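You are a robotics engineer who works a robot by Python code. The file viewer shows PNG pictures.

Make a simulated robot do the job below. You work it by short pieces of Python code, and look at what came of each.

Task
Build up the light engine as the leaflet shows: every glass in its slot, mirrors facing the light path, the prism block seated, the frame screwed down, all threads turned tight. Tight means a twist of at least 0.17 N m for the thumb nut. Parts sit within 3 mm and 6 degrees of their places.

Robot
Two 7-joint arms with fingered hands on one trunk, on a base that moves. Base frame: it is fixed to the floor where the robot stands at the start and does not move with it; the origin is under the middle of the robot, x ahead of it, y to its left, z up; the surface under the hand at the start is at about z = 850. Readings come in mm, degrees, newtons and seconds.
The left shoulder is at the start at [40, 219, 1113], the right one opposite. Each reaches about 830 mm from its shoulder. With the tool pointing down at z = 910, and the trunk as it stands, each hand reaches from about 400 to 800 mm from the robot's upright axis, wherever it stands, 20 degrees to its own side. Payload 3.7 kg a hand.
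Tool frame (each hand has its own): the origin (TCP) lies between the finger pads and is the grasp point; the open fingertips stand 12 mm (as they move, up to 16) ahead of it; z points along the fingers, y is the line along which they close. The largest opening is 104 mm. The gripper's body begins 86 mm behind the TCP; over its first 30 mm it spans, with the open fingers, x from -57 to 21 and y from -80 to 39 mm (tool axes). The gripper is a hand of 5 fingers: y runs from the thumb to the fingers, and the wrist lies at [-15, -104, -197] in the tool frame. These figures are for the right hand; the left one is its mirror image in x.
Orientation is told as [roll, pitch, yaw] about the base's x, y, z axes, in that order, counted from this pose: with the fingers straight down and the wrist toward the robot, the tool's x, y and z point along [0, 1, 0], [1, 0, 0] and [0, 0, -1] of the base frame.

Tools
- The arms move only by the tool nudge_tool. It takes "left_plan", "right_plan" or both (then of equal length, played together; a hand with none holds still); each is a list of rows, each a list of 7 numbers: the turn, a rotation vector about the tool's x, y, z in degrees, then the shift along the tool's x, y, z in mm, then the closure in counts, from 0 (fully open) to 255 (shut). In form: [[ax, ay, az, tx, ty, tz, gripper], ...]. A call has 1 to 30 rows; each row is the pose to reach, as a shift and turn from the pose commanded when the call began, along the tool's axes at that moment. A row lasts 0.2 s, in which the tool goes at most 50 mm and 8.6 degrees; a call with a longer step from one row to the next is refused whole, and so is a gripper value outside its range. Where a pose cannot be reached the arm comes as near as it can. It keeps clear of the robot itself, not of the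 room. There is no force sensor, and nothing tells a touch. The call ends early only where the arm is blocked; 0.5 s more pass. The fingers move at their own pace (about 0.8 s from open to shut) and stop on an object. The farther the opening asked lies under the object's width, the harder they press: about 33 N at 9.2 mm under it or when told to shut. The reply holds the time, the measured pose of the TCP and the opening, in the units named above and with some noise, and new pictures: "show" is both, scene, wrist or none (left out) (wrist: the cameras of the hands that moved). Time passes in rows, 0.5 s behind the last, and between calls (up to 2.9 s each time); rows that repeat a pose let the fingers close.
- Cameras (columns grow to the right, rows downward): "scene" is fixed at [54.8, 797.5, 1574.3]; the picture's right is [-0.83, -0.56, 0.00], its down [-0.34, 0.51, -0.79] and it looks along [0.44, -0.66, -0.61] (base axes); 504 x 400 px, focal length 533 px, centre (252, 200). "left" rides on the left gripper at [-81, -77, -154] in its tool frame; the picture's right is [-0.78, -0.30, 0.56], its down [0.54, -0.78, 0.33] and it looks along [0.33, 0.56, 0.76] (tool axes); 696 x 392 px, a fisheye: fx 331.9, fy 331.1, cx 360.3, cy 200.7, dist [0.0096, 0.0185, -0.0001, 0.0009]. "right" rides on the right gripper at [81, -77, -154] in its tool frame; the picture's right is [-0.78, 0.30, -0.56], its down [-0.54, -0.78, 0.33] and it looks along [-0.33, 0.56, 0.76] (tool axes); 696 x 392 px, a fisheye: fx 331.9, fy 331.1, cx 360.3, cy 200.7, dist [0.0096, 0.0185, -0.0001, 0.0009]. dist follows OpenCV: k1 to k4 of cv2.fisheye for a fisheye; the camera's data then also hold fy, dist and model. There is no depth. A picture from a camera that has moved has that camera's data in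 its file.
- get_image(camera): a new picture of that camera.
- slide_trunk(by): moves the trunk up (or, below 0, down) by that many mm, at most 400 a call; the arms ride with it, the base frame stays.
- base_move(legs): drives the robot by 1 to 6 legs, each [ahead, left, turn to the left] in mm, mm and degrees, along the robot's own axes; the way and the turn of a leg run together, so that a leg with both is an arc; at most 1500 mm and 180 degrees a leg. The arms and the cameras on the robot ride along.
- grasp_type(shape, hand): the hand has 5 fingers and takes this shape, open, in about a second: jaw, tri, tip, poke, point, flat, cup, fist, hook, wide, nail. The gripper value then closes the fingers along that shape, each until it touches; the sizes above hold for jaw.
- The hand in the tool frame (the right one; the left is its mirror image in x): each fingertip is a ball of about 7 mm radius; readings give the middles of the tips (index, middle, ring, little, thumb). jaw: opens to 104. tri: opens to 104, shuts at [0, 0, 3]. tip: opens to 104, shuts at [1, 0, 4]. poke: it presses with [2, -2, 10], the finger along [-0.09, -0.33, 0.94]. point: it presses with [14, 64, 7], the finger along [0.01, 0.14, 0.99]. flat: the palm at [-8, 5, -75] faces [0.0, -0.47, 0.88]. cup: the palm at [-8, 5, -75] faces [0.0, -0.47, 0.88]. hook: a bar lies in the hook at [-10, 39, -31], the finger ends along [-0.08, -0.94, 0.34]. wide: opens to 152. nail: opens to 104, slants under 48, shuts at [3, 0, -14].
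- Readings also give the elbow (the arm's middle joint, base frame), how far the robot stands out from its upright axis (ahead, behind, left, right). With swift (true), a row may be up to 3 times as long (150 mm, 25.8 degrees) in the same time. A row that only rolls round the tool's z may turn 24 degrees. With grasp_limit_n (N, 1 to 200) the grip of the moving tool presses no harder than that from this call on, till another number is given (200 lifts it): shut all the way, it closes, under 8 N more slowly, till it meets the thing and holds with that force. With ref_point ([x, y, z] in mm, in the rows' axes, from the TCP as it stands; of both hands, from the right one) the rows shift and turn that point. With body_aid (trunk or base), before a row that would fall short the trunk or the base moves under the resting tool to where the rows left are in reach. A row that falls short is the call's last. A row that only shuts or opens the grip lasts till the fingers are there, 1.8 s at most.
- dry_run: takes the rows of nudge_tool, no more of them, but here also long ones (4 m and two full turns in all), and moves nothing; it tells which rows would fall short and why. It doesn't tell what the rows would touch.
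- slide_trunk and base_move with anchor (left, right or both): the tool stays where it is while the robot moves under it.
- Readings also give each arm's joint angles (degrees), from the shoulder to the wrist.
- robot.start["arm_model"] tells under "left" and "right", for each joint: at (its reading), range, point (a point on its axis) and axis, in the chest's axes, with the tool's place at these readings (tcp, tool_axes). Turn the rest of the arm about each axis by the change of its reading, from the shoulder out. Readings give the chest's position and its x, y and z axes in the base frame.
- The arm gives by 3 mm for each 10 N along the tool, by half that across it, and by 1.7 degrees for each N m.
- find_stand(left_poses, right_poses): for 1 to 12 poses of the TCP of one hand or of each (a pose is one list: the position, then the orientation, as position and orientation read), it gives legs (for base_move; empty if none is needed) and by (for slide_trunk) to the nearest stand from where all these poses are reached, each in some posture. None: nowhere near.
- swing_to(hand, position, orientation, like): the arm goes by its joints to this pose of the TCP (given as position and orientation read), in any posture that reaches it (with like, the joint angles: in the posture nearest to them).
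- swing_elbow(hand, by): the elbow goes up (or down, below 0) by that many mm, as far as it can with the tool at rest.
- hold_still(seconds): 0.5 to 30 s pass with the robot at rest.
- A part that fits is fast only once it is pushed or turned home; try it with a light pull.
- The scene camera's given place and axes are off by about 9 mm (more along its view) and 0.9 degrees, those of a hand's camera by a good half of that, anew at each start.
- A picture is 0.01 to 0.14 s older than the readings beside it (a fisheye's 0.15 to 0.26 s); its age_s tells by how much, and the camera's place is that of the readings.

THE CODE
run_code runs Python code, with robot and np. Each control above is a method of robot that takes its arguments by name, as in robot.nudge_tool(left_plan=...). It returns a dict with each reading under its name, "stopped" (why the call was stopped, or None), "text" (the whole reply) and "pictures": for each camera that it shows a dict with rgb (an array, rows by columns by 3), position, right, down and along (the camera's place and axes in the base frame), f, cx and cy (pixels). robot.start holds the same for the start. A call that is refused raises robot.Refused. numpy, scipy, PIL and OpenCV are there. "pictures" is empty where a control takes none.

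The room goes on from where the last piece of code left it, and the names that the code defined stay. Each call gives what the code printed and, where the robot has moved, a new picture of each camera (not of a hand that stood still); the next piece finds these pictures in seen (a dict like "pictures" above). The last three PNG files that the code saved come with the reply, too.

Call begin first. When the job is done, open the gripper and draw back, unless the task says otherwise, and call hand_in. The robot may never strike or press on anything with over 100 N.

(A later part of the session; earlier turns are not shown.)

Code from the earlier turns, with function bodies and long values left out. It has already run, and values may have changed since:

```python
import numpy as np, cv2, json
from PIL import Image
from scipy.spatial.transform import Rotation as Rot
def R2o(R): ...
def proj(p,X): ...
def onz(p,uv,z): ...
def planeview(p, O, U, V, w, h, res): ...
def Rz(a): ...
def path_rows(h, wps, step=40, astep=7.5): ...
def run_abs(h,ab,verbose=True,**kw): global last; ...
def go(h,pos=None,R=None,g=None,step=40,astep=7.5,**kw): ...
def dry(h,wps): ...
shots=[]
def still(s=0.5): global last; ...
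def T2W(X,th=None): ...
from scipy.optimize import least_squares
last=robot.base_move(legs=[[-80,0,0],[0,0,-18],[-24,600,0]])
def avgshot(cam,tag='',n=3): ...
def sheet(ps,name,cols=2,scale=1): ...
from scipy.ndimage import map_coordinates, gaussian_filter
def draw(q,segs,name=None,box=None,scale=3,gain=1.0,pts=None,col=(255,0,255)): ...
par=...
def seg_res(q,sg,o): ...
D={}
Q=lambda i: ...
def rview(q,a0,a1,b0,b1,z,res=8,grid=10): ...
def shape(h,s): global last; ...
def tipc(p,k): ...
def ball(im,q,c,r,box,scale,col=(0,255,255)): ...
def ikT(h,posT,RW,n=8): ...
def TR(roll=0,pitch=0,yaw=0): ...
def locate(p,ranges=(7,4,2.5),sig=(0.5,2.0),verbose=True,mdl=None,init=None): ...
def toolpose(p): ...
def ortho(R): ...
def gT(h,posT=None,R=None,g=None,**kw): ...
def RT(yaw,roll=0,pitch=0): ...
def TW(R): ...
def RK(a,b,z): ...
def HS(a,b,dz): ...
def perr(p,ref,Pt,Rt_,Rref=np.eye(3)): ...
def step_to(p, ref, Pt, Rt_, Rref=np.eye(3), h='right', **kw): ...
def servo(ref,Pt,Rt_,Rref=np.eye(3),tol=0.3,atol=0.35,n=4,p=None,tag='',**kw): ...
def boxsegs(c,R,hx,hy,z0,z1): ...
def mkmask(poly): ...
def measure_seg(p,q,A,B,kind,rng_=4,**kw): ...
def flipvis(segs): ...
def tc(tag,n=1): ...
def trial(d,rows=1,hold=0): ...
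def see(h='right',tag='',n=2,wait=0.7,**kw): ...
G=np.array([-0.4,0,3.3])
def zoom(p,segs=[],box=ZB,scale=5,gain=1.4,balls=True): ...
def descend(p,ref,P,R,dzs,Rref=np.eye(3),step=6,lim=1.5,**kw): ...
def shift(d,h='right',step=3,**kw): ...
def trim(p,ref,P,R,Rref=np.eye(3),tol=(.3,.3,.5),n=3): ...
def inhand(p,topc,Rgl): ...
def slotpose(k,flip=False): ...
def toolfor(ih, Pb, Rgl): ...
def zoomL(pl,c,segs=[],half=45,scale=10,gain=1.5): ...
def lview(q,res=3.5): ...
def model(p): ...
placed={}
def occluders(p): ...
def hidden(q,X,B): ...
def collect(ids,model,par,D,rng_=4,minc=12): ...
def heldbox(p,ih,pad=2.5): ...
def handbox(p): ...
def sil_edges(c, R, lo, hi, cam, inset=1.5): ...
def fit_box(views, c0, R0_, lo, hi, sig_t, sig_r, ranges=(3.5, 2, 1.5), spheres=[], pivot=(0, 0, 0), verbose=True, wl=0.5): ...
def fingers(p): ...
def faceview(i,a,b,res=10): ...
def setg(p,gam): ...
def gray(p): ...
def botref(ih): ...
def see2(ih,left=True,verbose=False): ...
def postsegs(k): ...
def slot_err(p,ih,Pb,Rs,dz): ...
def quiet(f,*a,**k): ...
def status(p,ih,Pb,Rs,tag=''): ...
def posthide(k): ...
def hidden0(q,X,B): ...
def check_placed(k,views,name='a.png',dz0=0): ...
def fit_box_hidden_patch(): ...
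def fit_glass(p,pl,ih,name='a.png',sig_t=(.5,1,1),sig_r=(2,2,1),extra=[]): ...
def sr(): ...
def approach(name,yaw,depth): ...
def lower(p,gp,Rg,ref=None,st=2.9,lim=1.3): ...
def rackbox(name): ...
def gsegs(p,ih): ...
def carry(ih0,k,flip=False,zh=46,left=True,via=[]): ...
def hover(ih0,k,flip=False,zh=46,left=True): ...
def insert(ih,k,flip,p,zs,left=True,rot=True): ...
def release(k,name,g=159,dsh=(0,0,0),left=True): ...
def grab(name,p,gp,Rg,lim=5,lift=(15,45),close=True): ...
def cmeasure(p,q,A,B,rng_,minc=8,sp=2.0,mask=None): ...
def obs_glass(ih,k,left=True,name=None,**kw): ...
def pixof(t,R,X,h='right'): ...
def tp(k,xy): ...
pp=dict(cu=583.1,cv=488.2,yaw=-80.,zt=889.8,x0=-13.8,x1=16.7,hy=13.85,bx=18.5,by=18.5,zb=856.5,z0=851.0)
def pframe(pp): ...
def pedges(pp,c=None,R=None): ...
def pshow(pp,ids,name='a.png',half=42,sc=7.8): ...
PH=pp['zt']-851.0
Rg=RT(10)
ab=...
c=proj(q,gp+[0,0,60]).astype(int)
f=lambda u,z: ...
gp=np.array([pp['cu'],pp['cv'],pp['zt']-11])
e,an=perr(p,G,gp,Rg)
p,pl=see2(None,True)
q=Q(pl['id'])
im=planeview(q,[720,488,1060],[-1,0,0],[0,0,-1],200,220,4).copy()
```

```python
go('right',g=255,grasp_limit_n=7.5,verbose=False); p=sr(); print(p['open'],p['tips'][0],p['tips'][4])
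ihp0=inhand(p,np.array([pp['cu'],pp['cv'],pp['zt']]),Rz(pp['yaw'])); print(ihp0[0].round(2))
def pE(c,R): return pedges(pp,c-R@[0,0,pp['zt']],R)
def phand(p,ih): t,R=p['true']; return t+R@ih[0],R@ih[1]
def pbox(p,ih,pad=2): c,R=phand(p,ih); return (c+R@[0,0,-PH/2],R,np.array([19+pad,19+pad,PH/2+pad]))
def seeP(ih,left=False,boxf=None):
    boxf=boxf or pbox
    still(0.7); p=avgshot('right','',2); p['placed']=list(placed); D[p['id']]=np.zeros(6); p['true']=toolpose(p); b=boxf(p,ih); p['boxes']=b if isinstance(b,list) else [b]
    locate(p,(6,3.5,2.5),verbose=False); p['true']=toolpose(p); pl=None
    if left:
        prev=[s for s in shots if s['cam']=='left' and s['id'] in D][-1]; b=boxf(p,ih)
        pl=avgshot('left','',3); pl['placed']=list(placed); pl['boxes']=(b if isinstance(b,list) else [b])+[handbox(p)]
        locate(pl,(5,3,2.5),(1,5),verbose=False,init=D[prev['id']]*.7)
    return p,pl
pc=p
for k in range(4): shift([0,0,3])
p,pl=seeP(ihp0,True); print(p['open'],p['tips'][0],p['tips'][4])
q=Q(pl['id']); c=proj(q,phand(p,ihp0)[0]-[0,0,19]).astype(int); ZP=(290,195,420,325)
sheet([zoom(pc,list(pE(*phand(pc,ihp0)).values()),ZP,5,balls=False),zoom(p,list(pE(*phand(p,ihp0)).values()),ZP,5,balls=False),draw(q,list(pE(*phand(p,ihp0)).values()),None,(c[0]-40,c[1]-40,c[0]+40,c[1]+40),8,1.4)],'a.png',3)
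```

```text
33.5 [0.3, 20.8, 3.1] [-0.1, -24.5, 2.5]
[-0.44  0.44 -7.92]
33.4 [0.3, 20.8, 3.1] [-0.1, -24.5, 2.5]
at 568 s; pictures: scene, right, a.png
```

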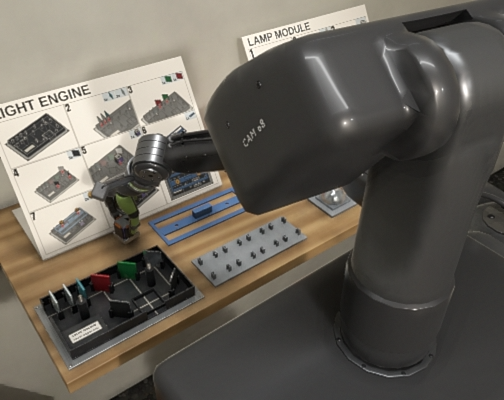

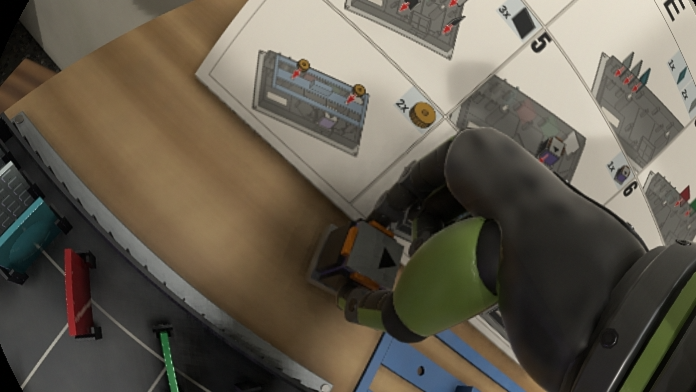

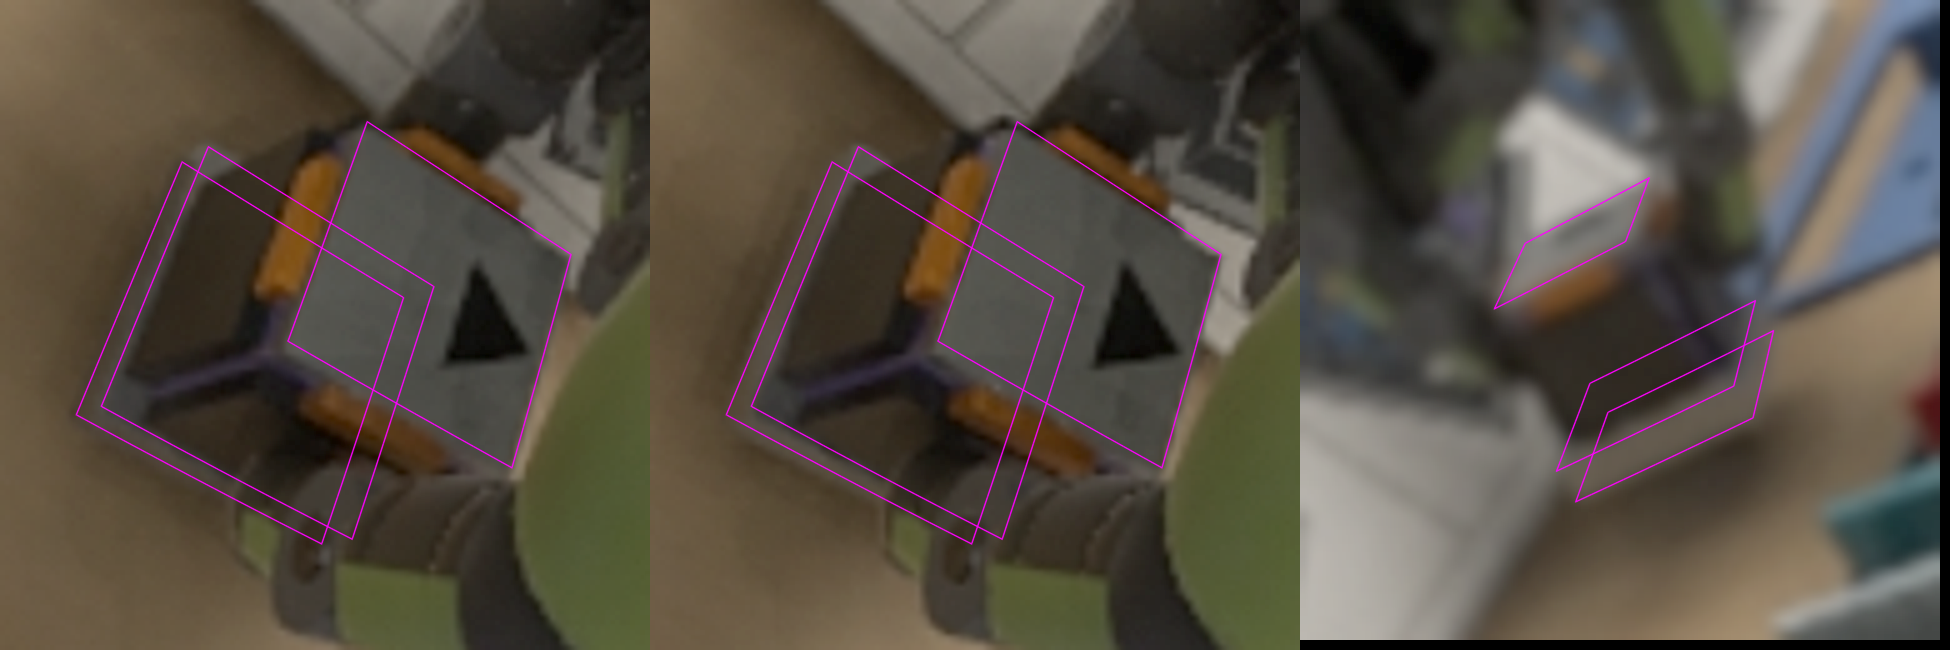

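```python
def facepts(O,U,V,w,h,st=.6):
    a,b=np.meshgrid(np.arange(0,w,st),np.arange(0,h,st)); return (np.array(O,float)+a[...,None]*np.array(U)+b[...,None]*np.array(V)).reshape(-1,3)
# points in prism coordinates (origin: top centre)
PP=np.vstack([facepts((-13.8,-13.8,0),(1,0,0),(0,1,0),29.5,27),facepts((-17.5,-16.5,-31),(0,1,0),(0,0,1),31,31),facepts((-17,-17.5,-31),(1,0,0),(0,0,1),9,31),facepts((-8,-17.5,-6),(1,0,0),(0,0,1),20,6),facepts((-18.4,-18.4,-38),(0,1,0),(0,0,1),36,7)])
def samp(q,X,s=.7):
    uv=proj(q,X); im=cv2.GaussianBlur(q['rgb'].astype(np.float32),(0,0),s)
    return np.stack([map_coordinates(im[...,c],[uv[:,1],uv[:,0]],order=1) for c in range(3)],1)
def pmatch(ref,cref,Rref,P,p,c0,R0,sig_t=(1,2,.4),sig_r=(2,2,2),pivot=(0,0,-11)):
    qr=Q(ref); q=Q(p['id']); x=np.zeros(6); pv=np.array(pivot,float)
    def pose(x):
        R=R0@Rot.from_rotvec(np.radians(x[:3])).as_matrix(); return c0+R0@(x[3:]+pv)-R@pv,R
    for s_ in(2,1.2,.7):
        I0=samp(qr,cref+P@Rref.T,s_); im=cv2.GaussianBlur(q['rgb'].astype(np.float32),(0,0),s_)
        def f(x):
            c,R=pose(x); uv=proj(q,c+P@R.T); I=np.stack([map_coordinates(im[...,k],[uv[:,1],uv[:,0]],order=1) for k in range(3)],1)
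            g=(I*I0).sum()/(I*I).sum(); r=(I*g-I0).ravel(); r=np.sign(r)*6*np.sqrt(np.log1p((r/6)**2))
            return np.r_[r/20,x[:3]/sig_r,x[3:]/sig_t]
        s=least_squares(f,x,diff_step=None,x_scale=1.,jac=lambda x:np.stack([(f(x+d*.05)-f(x-d*.05))/.1 for d in np.eye(6)],1)); x=s.x
    print('match rot',x[:3].round(2),'t',x[3:].round(2),'sd',np.sqrt(np.diag(np.linalg.inv(s.jac.T@s.jac))).round(2),'rms',(np.std(s.fun[:-6])*20).round(1))
    return pose(x)
cP=np.array([pp['cu'],pp['cv'],pp['zt']]); RP=Rz(pp['yaw'])
c,R=pmatch(356,cP,RP,PP,pc,*phand(pc,ihp0)); 
c,R=pmatch(356,cP,RP,PP,p,*phand(p,ihp0)); ihp=inhand(p,c,R); print(ihp[0],ihp[0]+ihp[1]@[0,0,-PH])
def showP(p,pl,ih,name='a.png',extra=[]):
    sg=list(pE(*phand(p,ih)).values()); ims=[zoom(p,sg+extra,(280,195,420,335),6.4,1.6,balls=False)]
    if pl:
        q=Q(pl['id']); c=proj(q,phand(p,ih)[0]-[0,0,25]).astype(int); ims.append(draw(q,sg+extra,None,(c[0]-45,c[1]-45,c[0]+45,c[1]+45),10,1.5))
    sheet(ims,name,len(ims))
showP(p,pl,ihp)
```

```text
match rot [ 0.22 -0.14 -0.12] t [-0.14 -0.72  0.09] sd [0.23 0.12 0.14 0.1  0.13 0.21] rms 2.6
match rot [ 0.27 -0.56  0.08] t [ 0.   -0.82 -0.06] sd [0.3  0.15 0.17 0.11 0.14 0.23] rms 3.8
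[-0.33036372 -0.43598779 -7.86525664] [-0.71832548 -0.41444041 30.63278255]
at 568 s; pictures: a.png
```

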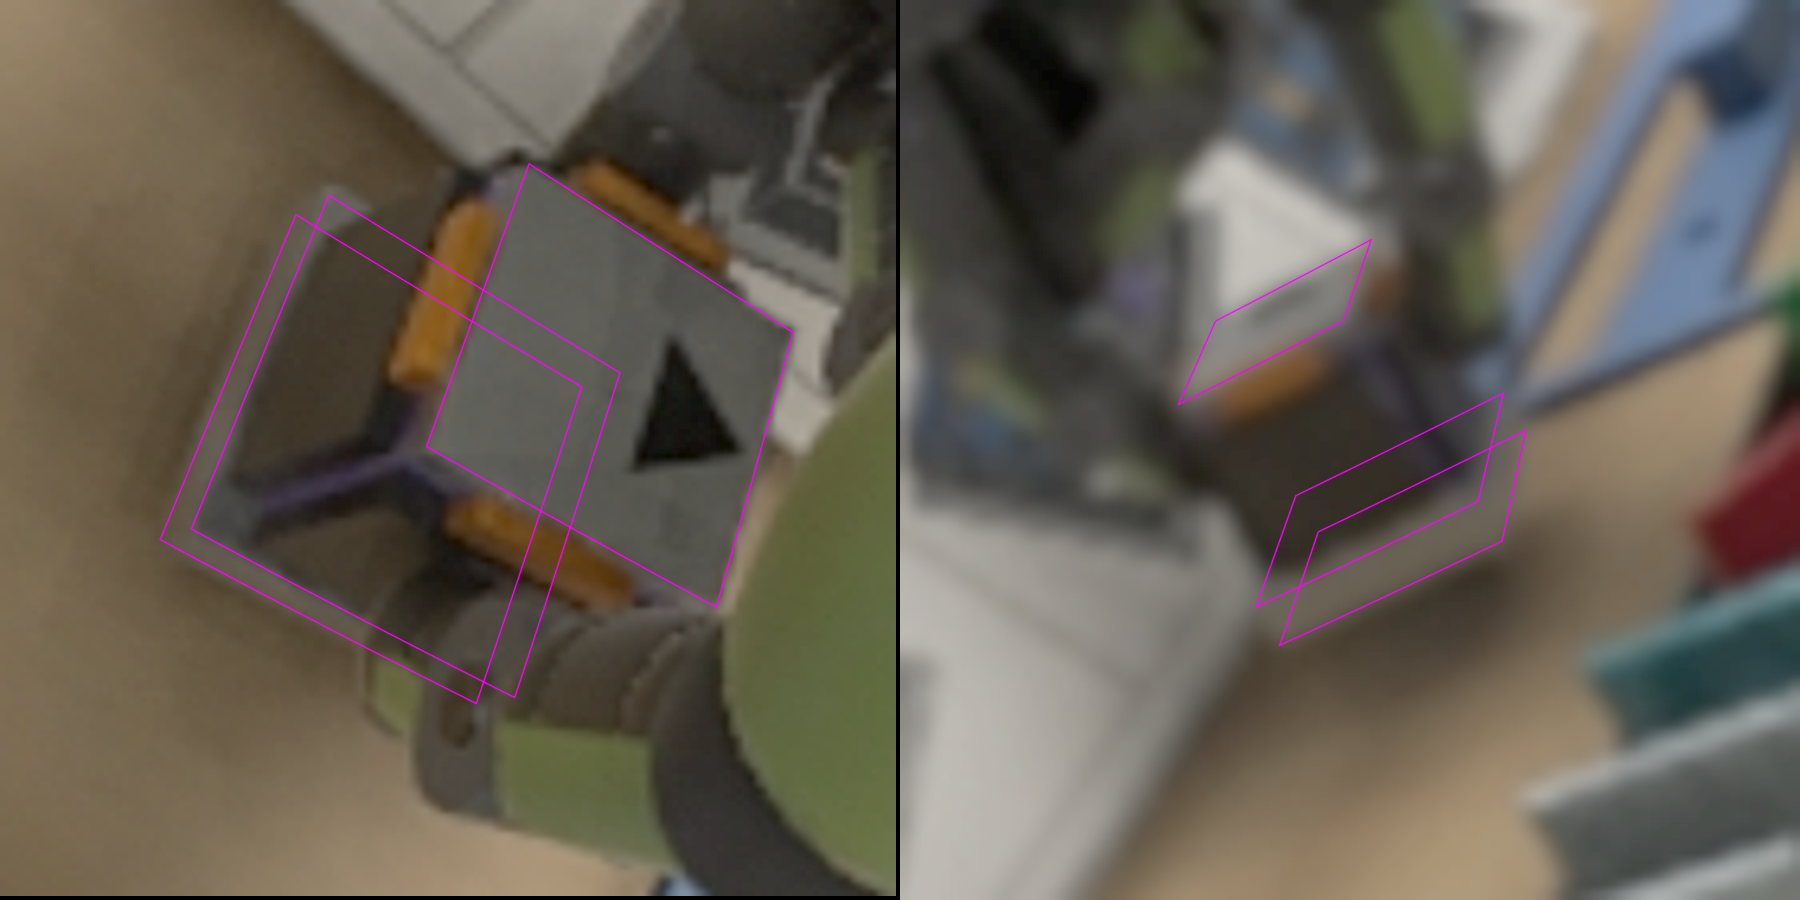

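```python
refP=(p['id'],)+phand(p,ihp)
pbot=lambda ih:ih[0]+ih[1]@[0,0,-PH]
RsP=Rz(par['hyaw']+180); PbP=HS(0,0,0)
shift([-15,0,85],step=12)
R=RsP@ihp[1].T; t=PbP+[0,0,80]-R@pbot(ihp); print(t,R2o(R))
tx=dry('right',[(T2W(t),TW(R)),(T2W(t-[0,0,80]),TW(R))]); print(tx[:40])
def obsP(ih,left=True,name='a.png',tag=''):
    p,pl=seeP(ih,left); c,R=pmatch(*refP,PP,p,*phand(p,ih),sig_t=(.5,.5,.5),sig_r=(1,1.5,1)); ih2=inhand(p,c,R)
    e,a=perr(p,pbot(ih2),PbP,RsP,ih2[1]); print(tag,p['id'],'bottom',e.round(2),'ang',a.round(2),'in hand',ih2[0].round(2),pbot(ih2).round(2),p['tips'][0],p['tips'][4])
    showP(p,pl,ih2,name,boxsegs(HS(0,0,0),np.eye(3),19.7,19.7,8,8)[:4]); return p,pl,ih2,e,a
if tx.startswith('every'):
    gT('right',t,TW(R),step=18,astep=5); print(last['right_joint angles'])
    p,pl,ih,e,a=obsP(ihp,True,'b.png','high')
    step_to(p,pbot(ih),PbP+[0,0,45],RsP,ih[1],step=8)
    p,pl,ih,e,a=obsP(ih,True,'a.png','mid')
```

```text
[401.74817948 537.32600088 969.12833321] [ 5.77375365e-01  3.20668672e-02 -8.99887418e+01]
every row is in reach
right fingertips a
right t 574.8 pos [553.1 381.2 969.2] ori [0.5, -0.1, -108.5] open 30.0 err [ 1.  -0.   0.1] [-0.1  0.1  0.1]
[92.3, -2.3, -101.5, 64.9, 81.7, -114.3, 155.2]
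match rot [ 0.03 -7.21 -1.63] t [0.61 0.44 0.12] sd [0.19 0.09 0.13 0.12 0.14 0.29] rms 6.5
high 361 bottom [-1.73  1.8  81.91] ang [-0.09  7.34 -1.56] in hand [ 0.44  0.01 -7.89] [-4.780e+00 -1.000e-02  3.026e+01] [-0.2, 22.2, 3.7] [0.1, -24.5, 2.2]
match rot [ 3.45  2.45 -4.65] t [-0.03  1.75  0.45] sd [0.18 0.11 0.15 0.08 0.15 0.29] rms 6.5
mid 363 bottom [ 1.19 -4.05 45.  ] ang [-3.24 -2.61 -4.76] in hand [ 0.06  1.07 -8.36] [-3.68  3.47 29.88] [-0.3, 21.4, 4.3] [-1.3, -24.4, 3.1]
at 578 s; pictures: scene, right, b.png, a.png
```

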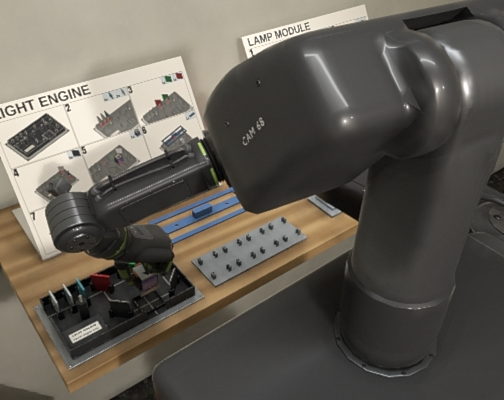

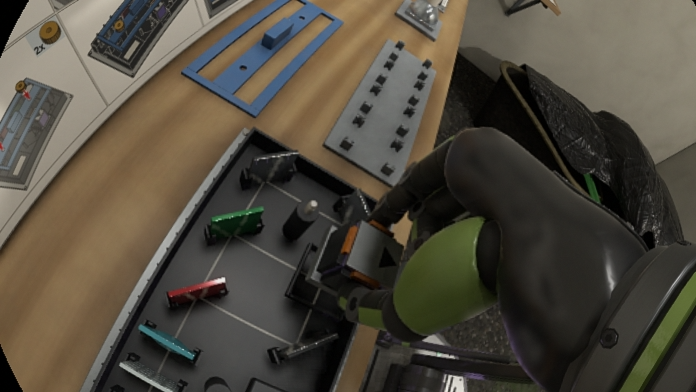

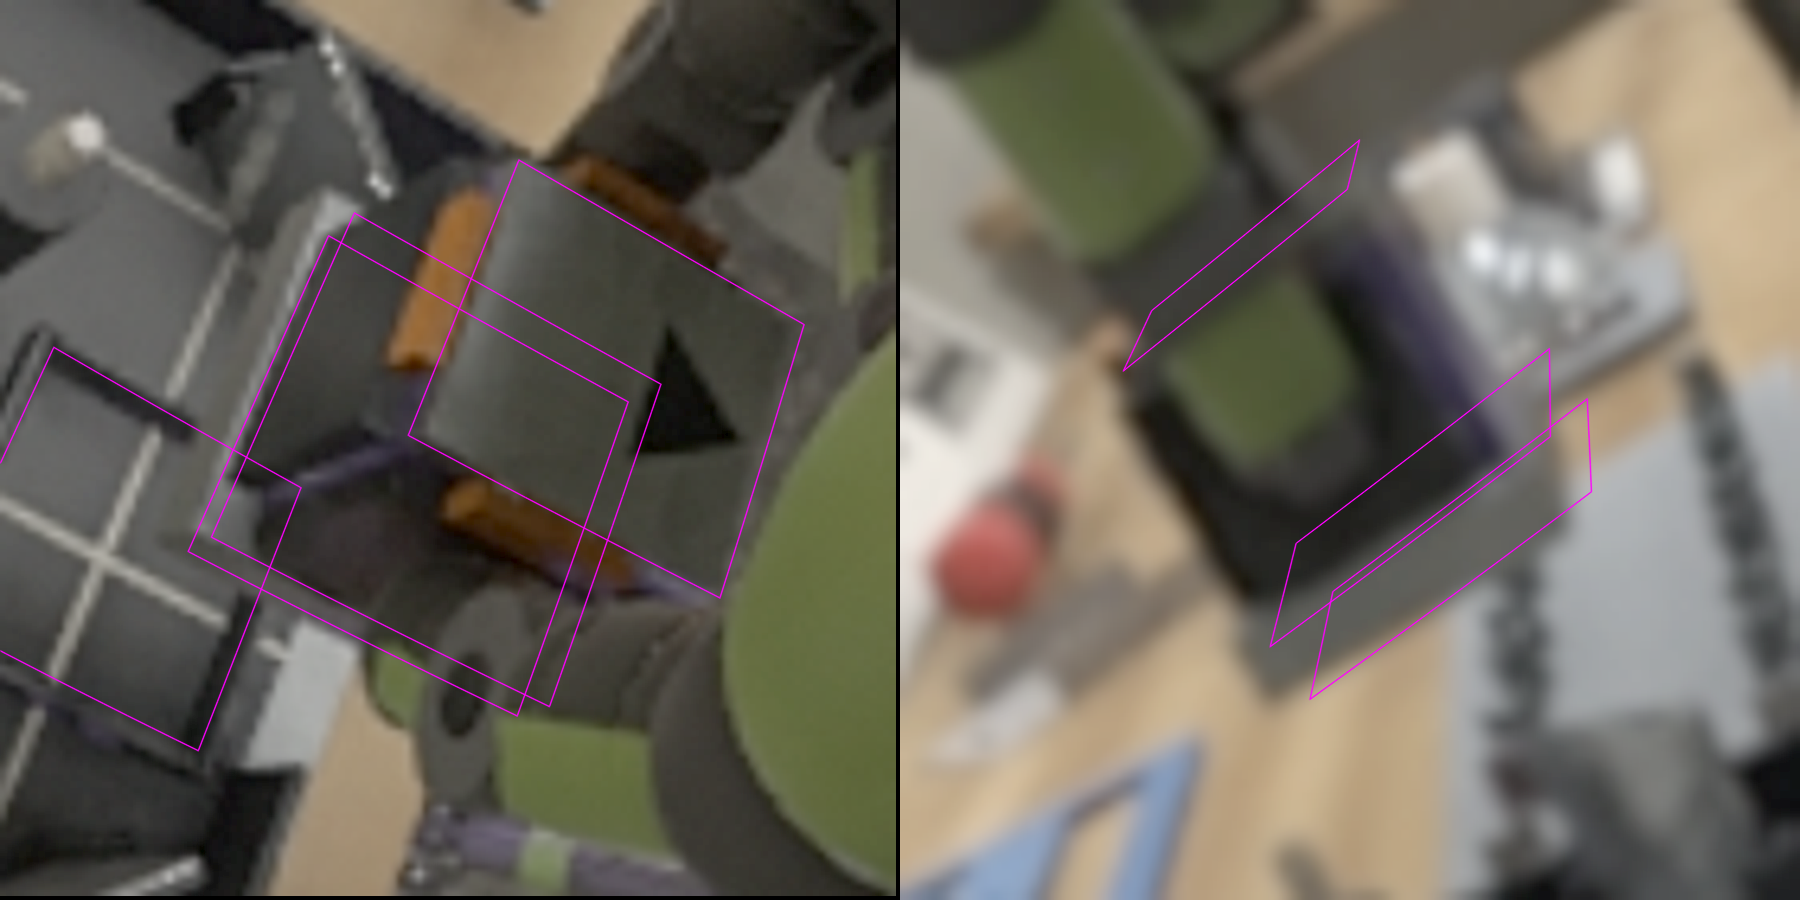

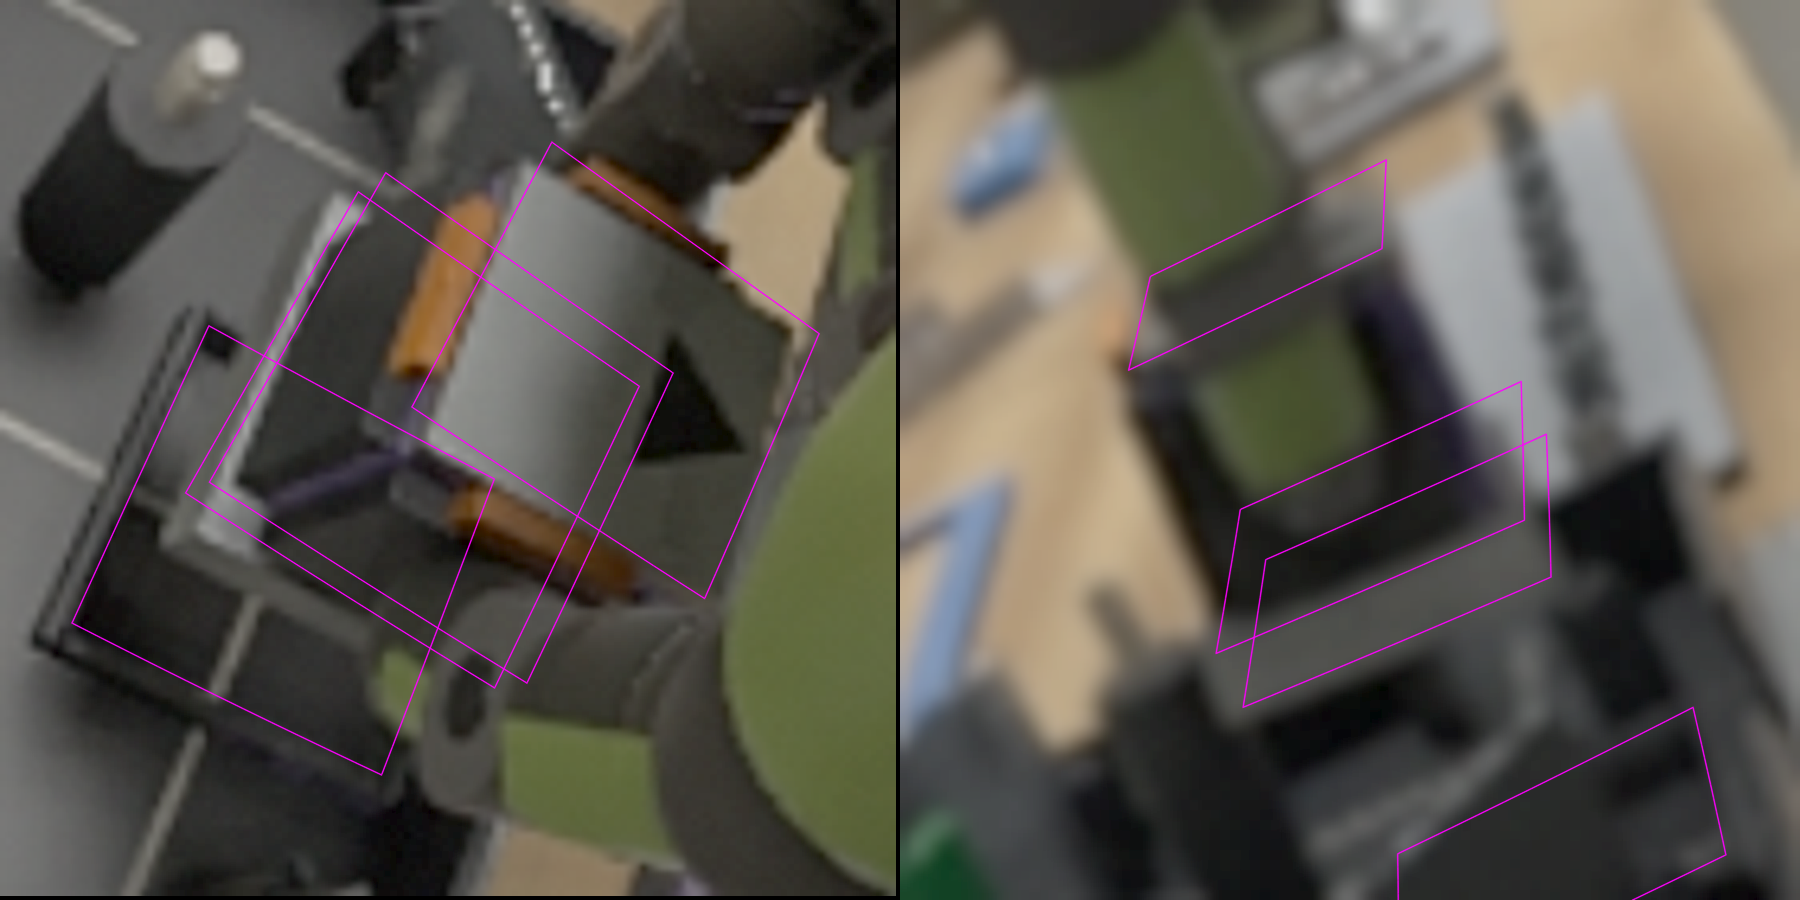

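```python
step_to(p,pbot(ihp),PbP+[0,0,45],RsP,ihp[1],step=8,astep=3)
AR=[RP.T@(onz(*tp(4,xy),pp['zt'])-cP) for xy in((1083,915),(988,977),(1103,1040))]; print(np.round(AR,1))
b_=18.8
PEd=[(AR[0],AR[1]),(AR[1],AR[2]),(AR[2],AR[0]),((-12,13.8,0),(15,13.8,0)),((-13.8,-12,0),(-13.8,12,0)),((-12,-13.8,0),(15,-13.8,0)),((16.7,-6,0),(16.7,12,0)),
 ((-b_,-17,-31.5),(-b_,17,-31.5)),((-b_,-17,-38.5),(-b_,17,-38.5)),((-17,-b_,-38.5),(2,-b_,-38.5)),((-17,-b_,-31.5),(0,-b_,-31.5)),((-18,b_,-31.5),(-14.5,b_,-31.5)),((-17.5,11.5,-30),(-17.5,11.5,-6))]
PEd=[(np.array(a,float),np.array(b,float)) for a,b in PEd]
def efit(views,c0,R0,sig_t=(.5,.7,.4),sig_r=(1,1.5,1),pivot=(0,0,-11),ranges=(2,1.4),minc=5):
    # views: list of (picture, edges, weight)
    x=np.zeros(6); pv=np.array(pivot,float)
    def pose(x):
        R=R0@Rot.from_rotvec(np.radians(x[:3])).as_matrix(); return c0+R0@(x[3:]+pv)-R@pv,R
    for rg in ranges:
        c,R=pose(x); ob=[]
        for p,Ed,w in views:
            q=Q(p['id'])
            for k,(A,B) in enumerate(Ed):
                m=cmeasure(p,q,c+R@A,c+R@B,rg,minc=minc)
                if m is None: continue
                ok=~hidden(q,c+(A+(B-A)*m[0][:,None])@R.T,p.get('hide',[]))
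                if ok.any(): ob.append((q,A,B,(0,0)+tuple(a[ok] for a in m),w,p['id'],k))
        def f(x):
            c,R=pose(x); r=np.concatenate([seg_res(q,(c+R@A,c+R@B),o) for q,A,B,o,w,_,k in ob]); w=np.concatenate([np.full(len(o[2]),w) for q,A,B,o,w,_,k in ob])
            r=np.sign(r)*.4*np.sqrt(np.log1p((r/.4)**2)); return np.r_[r*w/.5,x[:3]/sig_r,x[3:]/sig_t]
        s=least_squares(f,x,x_scale=1.0); x=s.x
    c,R=pose(x); print('efit rot',x[:3].round(2),'t',x[3:].round(2),'sd',np.sqrt(np.diag(np.linalg.inv(s.jac.T@s.jac))).round(2),[(k,round(float(np.median(seg_res(q,(c+R@A,c+R@B),o))),1)) for q,A,B,o,w,_,k in ob])
    return c,R,{p['id']:np.vstack([o[3][3] for o in ob if o[5]==p['id']]+[np.zeros((0,2))]) for p,_,_ in views}
PEl=[((-17,-b_,-38.5),(17,-b_,-38.5)),((-17,-b_,-31.5),(17,-b_,-31.5)),((-b_,-b_,-38),(-b_,-b_,-32)),((b_,b_,-38),(b_,b_,-32)),((16.7,13.8,-28),(16.7,13.8,-3)),((b_,-17,-38.5),(b_,17,-38.5))]
PEl=[(np.array(a,float),np.array(b,float)) for a,b in PEl]
def obsP(ih,left=True,name='a.png',tag='',useleft=False):
    p,pl=seeP(ih,left); c,R,pts=efit([(p,PEd,1)]+([(pl,PEl,.5)] if useleft else []),*phand(p,ih)); ih2=inhand(p,c,R)
    e,a=perr(p,pbot(ih2),PbP,RsP,ih2[1]); print(tag,p['id'],'bottom',e.round(2),'ang',a.round(2),'in hand',ih2[0].round(2),pbot(ih2).round(2),p['tips'][0],p['tips'][4])
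    ex=boxsegs(HS(0,0,0),np.eye(3),19.7,19.7,8,8)[:4]
    ims=[draw(Q(p['id']),[(c+R@A,c+R@B) for A,B in PEd]+ex,None,(280,195,420,335),6.4,1.6,pts[p['id']])]
    if pl:
        q=Q(pl['id']); cc=proj(q,c-[0,0,25]).astype(int); ims.append(draw(q,[(c+R@A,c+R@B) for A,B in PEl]+ex,None,(cc[0]-45,cc[1]-45,cc[0]+45,cc[1]+45),10,1.5,pts.get(pl['id'])))
    sheet(ims,name,len(ims)); return p,pl,ih2,e,a
efit([(shots[356],PEd,1)],cP,RP);
p,pl,ih,e,a=obsP(ihp,True,'a.png','mid'); print(last['right_joint angles'])
```

```text
[[14.8  0.5  0. ]
 [ 4.5  6.5  0. ]
 [ 4.1 -6.8  0. ]]
efit rot [0.9  0.64 0.4 ] t [-0.36 -0.21  0.64] sd [0.23 0.2  0.25 0.12 0.14 0.24] [(0, -0.3), (1, -0.1), (2, -0.4), (3, -0.1), (4, 0.1), (5, -0.0), (6, -0.3), (7, 0.0), (8, 0.1), (9, -0.6), (10, 0.8), (11, -0.1), (12, 1.2)]
efit rot [ 0.15 -0.84  0.17] t [0.08 0.13 0.39] sd [0.21 0.18 0.27 0.12 0.12 0.23] [(0, -0.3), (1, -0.3), (2, -0.2), (3, 0.0), (4, 0.0), (5, -0.0), (6, -0.1), (7, -0.5), (8, 0.5), (9, -0.9), (10, 0.2), (11, 0.1), (12, 1.4)]
mid 365 bottom [-0.81  0.74 44.82] ang [-0.2   0.69  0.16] in hand [-0.25 -0.33 -8.25] [-1.2  -0.21 30.24] [-0.3, 21.4, 4.3] [-1.3, -24.4, 3.1]
[86.6, -2.2, -101.9, 64.5, 77.0, -111.9, 156.5]
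at 580 s; pictures: scene, right, a.png
```

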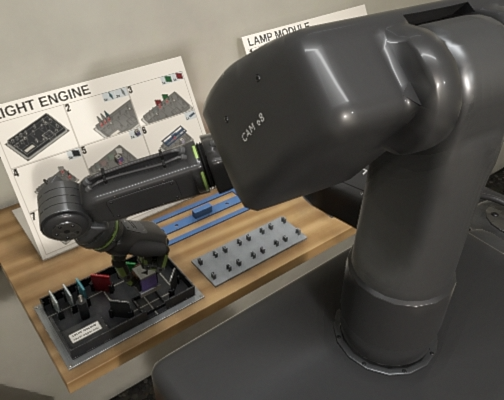

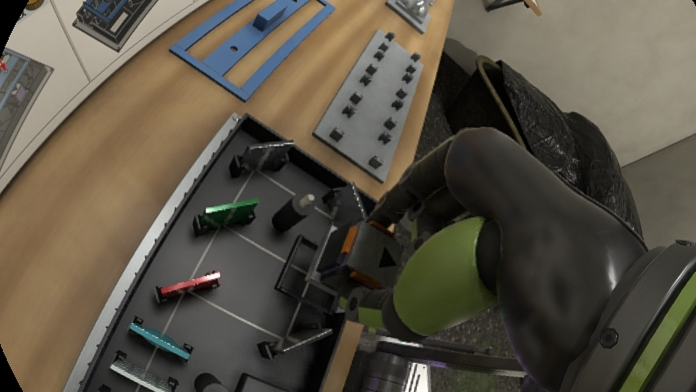

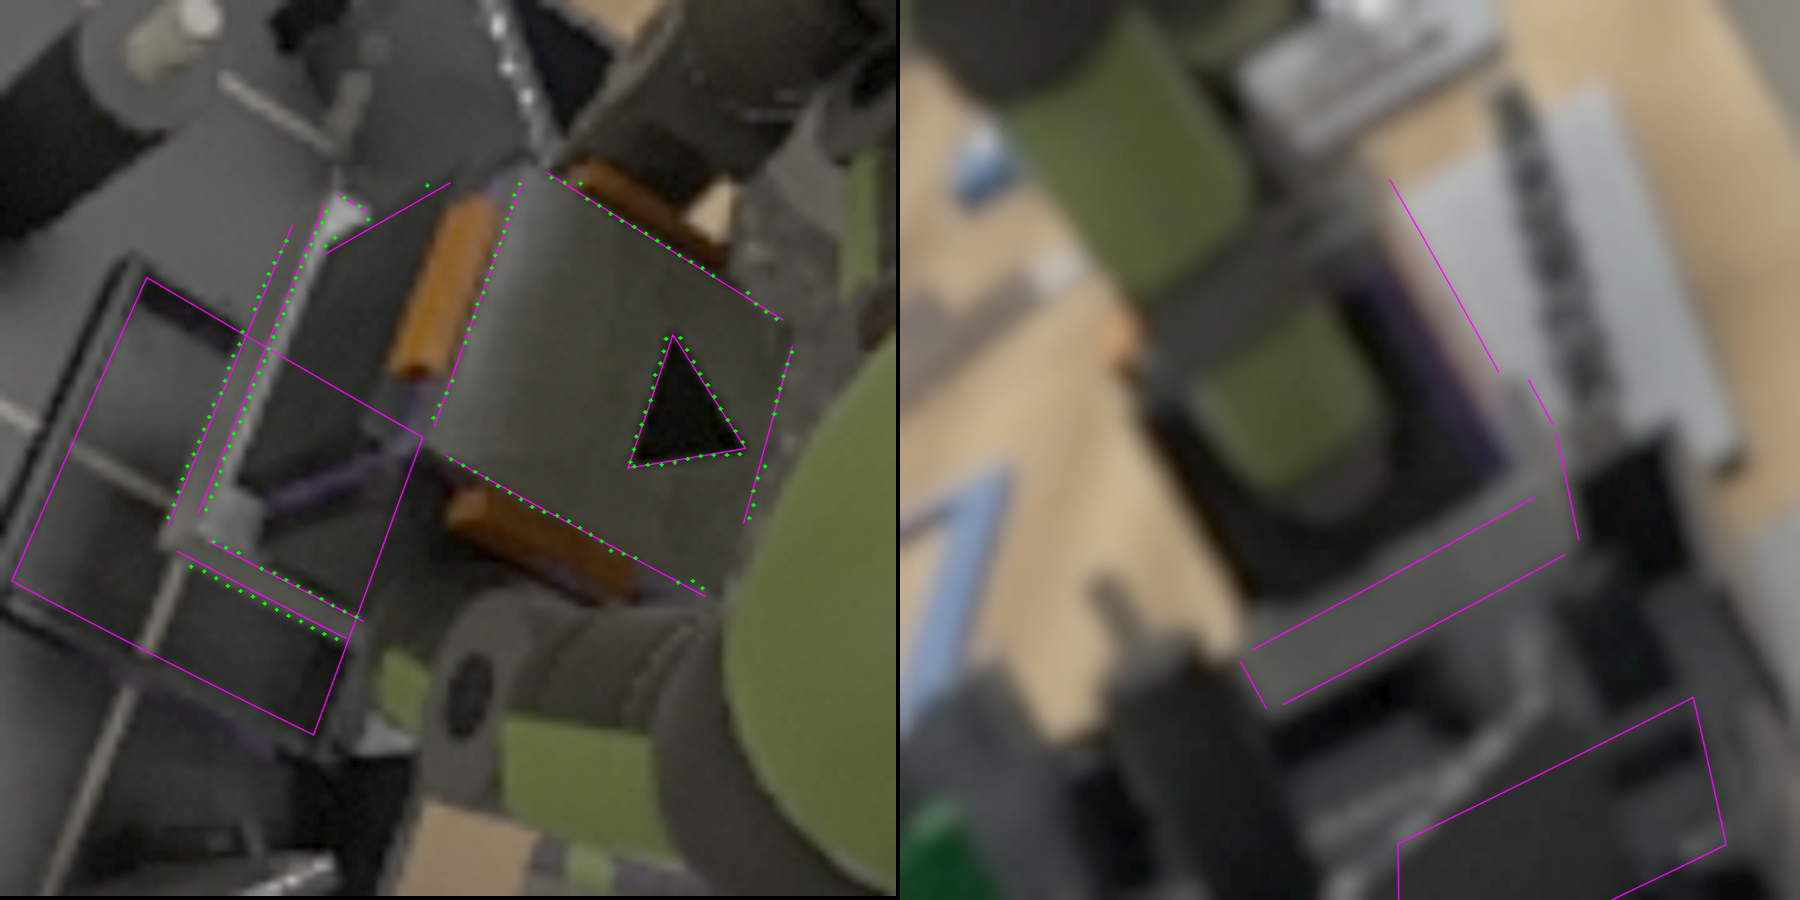

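```python
def fixz(E):
    out=[]
    for A,B in E:
        A=A.copy();B=B.copy()
        for X in(A,B):
            if abs(X[2]+38.5)<.01: X[2]=-39.3
            if abs(X[2]+31.5)<.01: X[2]=-31.2
        out.append((A,B))
    return out
PEd=fixz(PEd[:12]); PEl=fixz(PEl); PEl=[PEl[k] for k in(0,2,3,4)]; PH=39.3
p,pl,ih,e,a=obsP(ihp,True,'b.png','mid',True)
step_to(p,pbot(ih),PbP+[0,0,16],RsP,ih[1],step=6)
p,pl,ih,e,a=obsP(ih,True,'a.png','low',True); print(last['right_joint angles'])
```

```text
efit rot [-0.13 -0.95  0.24] t [ 0.04 -0.01  0.56] sd [0.18 0.15 0.23 0.1  0.11 0.2 ] [(0, -0.2), (1, -0.4), (2, -0.2), (3, 0.1), (4, 0.0), (5, -0.0), (6, 0.0), (7, -0.2), (8, 0.2), (9, -0.3), (10, 0.3), (11, 0.2), (0, 0.2), (1, 0.3), (2, 0.6), (3, 0.5)]
mid 367 bottom [-0.85  1.03 44.16] ang [0.08 0.8  0.23] in hand [-0.18 -0.42 -8.43] [-1.23 -0.49 30.86] [-0.3, 21.4, 4.3] [-1.3, -24.4, 3.1]
efit rot [-0.07  0.   -0.03] t [-0.02  0.04 -0.03] sd [0.17 0.15 0.23 0.1  0.1  0.2 ] [(0, -0.2), (1, -0.3), (2, -0.2), (3, 0.0), (4, 0.0), (5, -0.0), (6, 0.0), (7, -0.3), (8, 0.2), (9, -0.1), (10, 0.3), (11, -0.1), (2, 0.4), (3, 0.0)]
low 369 bottom [ 0.68 -0.6  16.26] ang [-0.17  0.05 -0.28] in hand [-0.17 -0.37 -8.4 ] [-1.22 -0.48 30.89] [-0.3, 21.4, 4.3] [-1.3, -24.4, 3.1]
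[82.3, -2.6, -100.5, 62.7, 72.0, -111.4, 156.7]
at 582 s; pictures: scene, right, b.png, a.png
```

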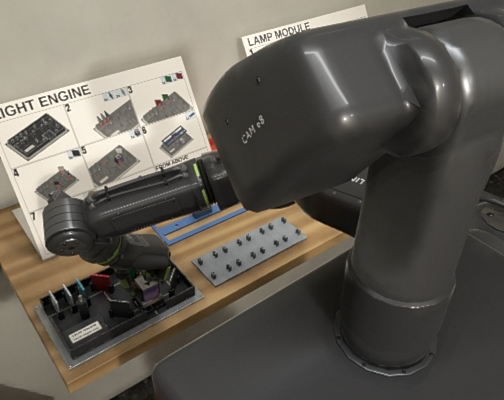

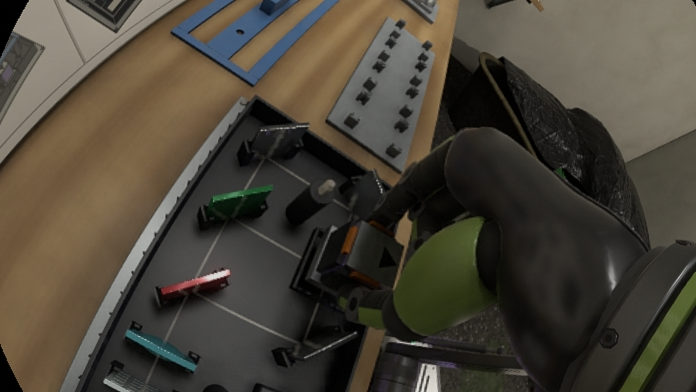

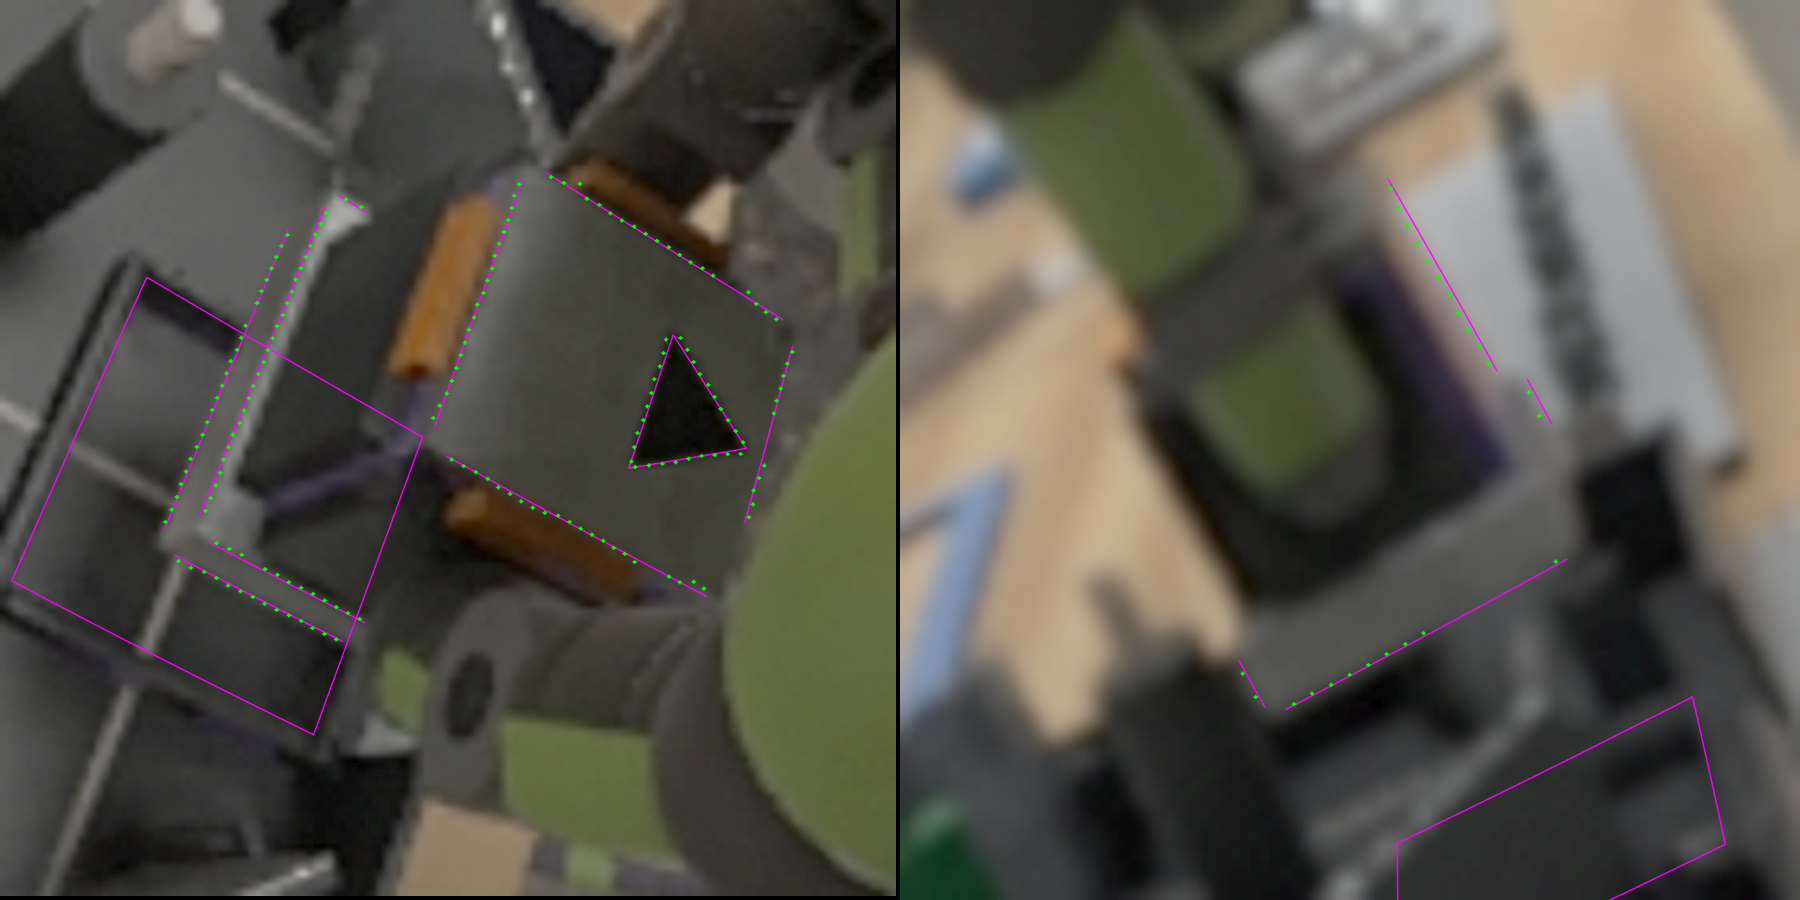

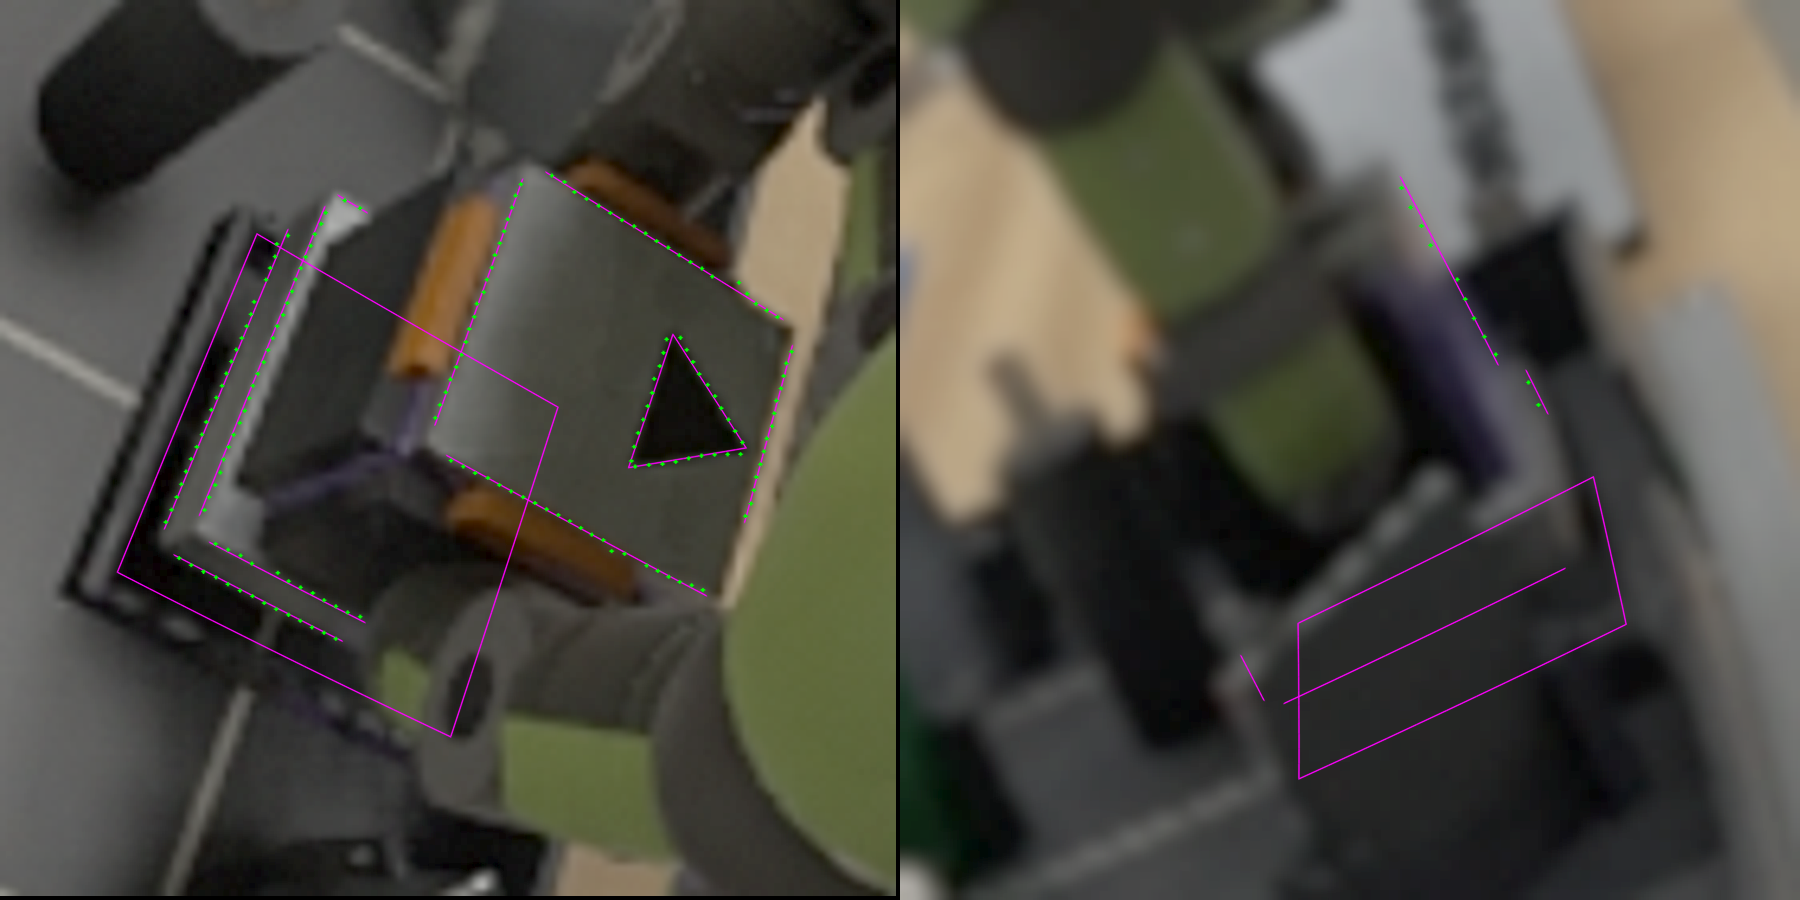

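```python
def downP(zs):
    global p,pl,ih,e,a
    z0=ih[0][2]
    for z in zs:
        d=-e*np.array([.8,.8,0])*(1 if e[2]>6.5 else .4); d[2]=z-e[2]; n=int(np.ceil(abs(d[2])/2.9))
        for j in range(n): shift(d/n)
        p,pl,ih,e,a=obsP(ih,False,'a.png','z%g'%z)
        if ih[0][2]<z0-1.2 or np.abs(a).max()>2.5 or e[2]>z+1.3: print('HALT'); return False
    return True
downP([13.3,10.7,9,6.5])
```

```text
efit rot [-0.38 -0.18  2.12] t [ 0.05  0.18 -0.08] sd [0.17 0.15 0.23 0.1  0.11 0.21] [(0, -0.1), (1, -0.2), (2, -0.4), (3, 0.0), (4, 0.0), (5, 0.1), (6, 0.0), (7, -0.3), (8, 0.2), (9, -0.1), (10, 0.2), (11, 0.0)]
z13.3 371 bottom [-0.19 -0.45 13.99] ang [0.22 0.23 1.83] in hand [-0.18 -0.12 -8.32] [-1.36 -0.49 30.96] [0.0, 21.6, 4.8] [-1.5, -23.9, 3.2]
efit rot [ 0.21  0.18 -1.04] t [-0.41 -0.02 -0.05] sd [0.17 0.15 0.23 0.1  0.1  0.21] [(0, -0.2), (1, -0.2), (2, -0.3), (3, 0.0), (4, 0.0), (5, -0.0), (6, 0.0), (7, -0.2), (8, 0.2), (9, -0.1), (10, 0.2), (11, -0.0)]
z10.7 372 bottom [ 0.22 -0.   10.91] ang [0.01 0.05 0.8 ] in hand [ 0.19 -0.19 -8.26] [-0.86 -0.43 31.03] [0.0, 21.6, 4.8] [-1.0, -24.2, 2.9]
efit rot [ 0.36  0.44 -2.08] t [-0.71  0.02 -0.05] sd [0.19 0.17 0.24 0.11 0.11 0.21] [(0, -0.2), (1, -0.2), (2, -0.3), (3, 0.1), (4, -0.1), (5, -0.2), (6, 0.0), (7, -0.0), (8, 0.2), (9, -0.2), (10, 0.1), (11, 0.0)]
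z9 373 bottom [1.77 0.19 9.38] ang [-0.35 -0.39 -1.28] in hand [ 0.81 -0.26 -8.19] [ 0.06 -0.24 31.1 ] [0.0, 21.6, 4.8] [1.1, -24.4, 3.5]
efit rot [-0.02 -0.57  1.31] t [ 0.54  0.13 -0.03] sd [0.18 0.14 0.21 0.1  0.11 0.21] [(0, -0.2), (1, -0.2), (2, -0.4), (3, -0.0), (4, -0.1), (5, -0.1), (6, 0.0), (7, -0.1), (8, 0.0), (9, -0.1), (10, 0.4), (11, -0.2)]
z6.5 374 bottom [-0.63 -0.19  5.37] ang [-0.33  0.19  0.04] in hand [ 0.38 -0.13 -8.17] [-0.76 -0.13 31.12] [0.0, 21.6, 4.8] [-1.2, -24.3, 3.0]
at 588 s; pictures: scene, right, a.png
```

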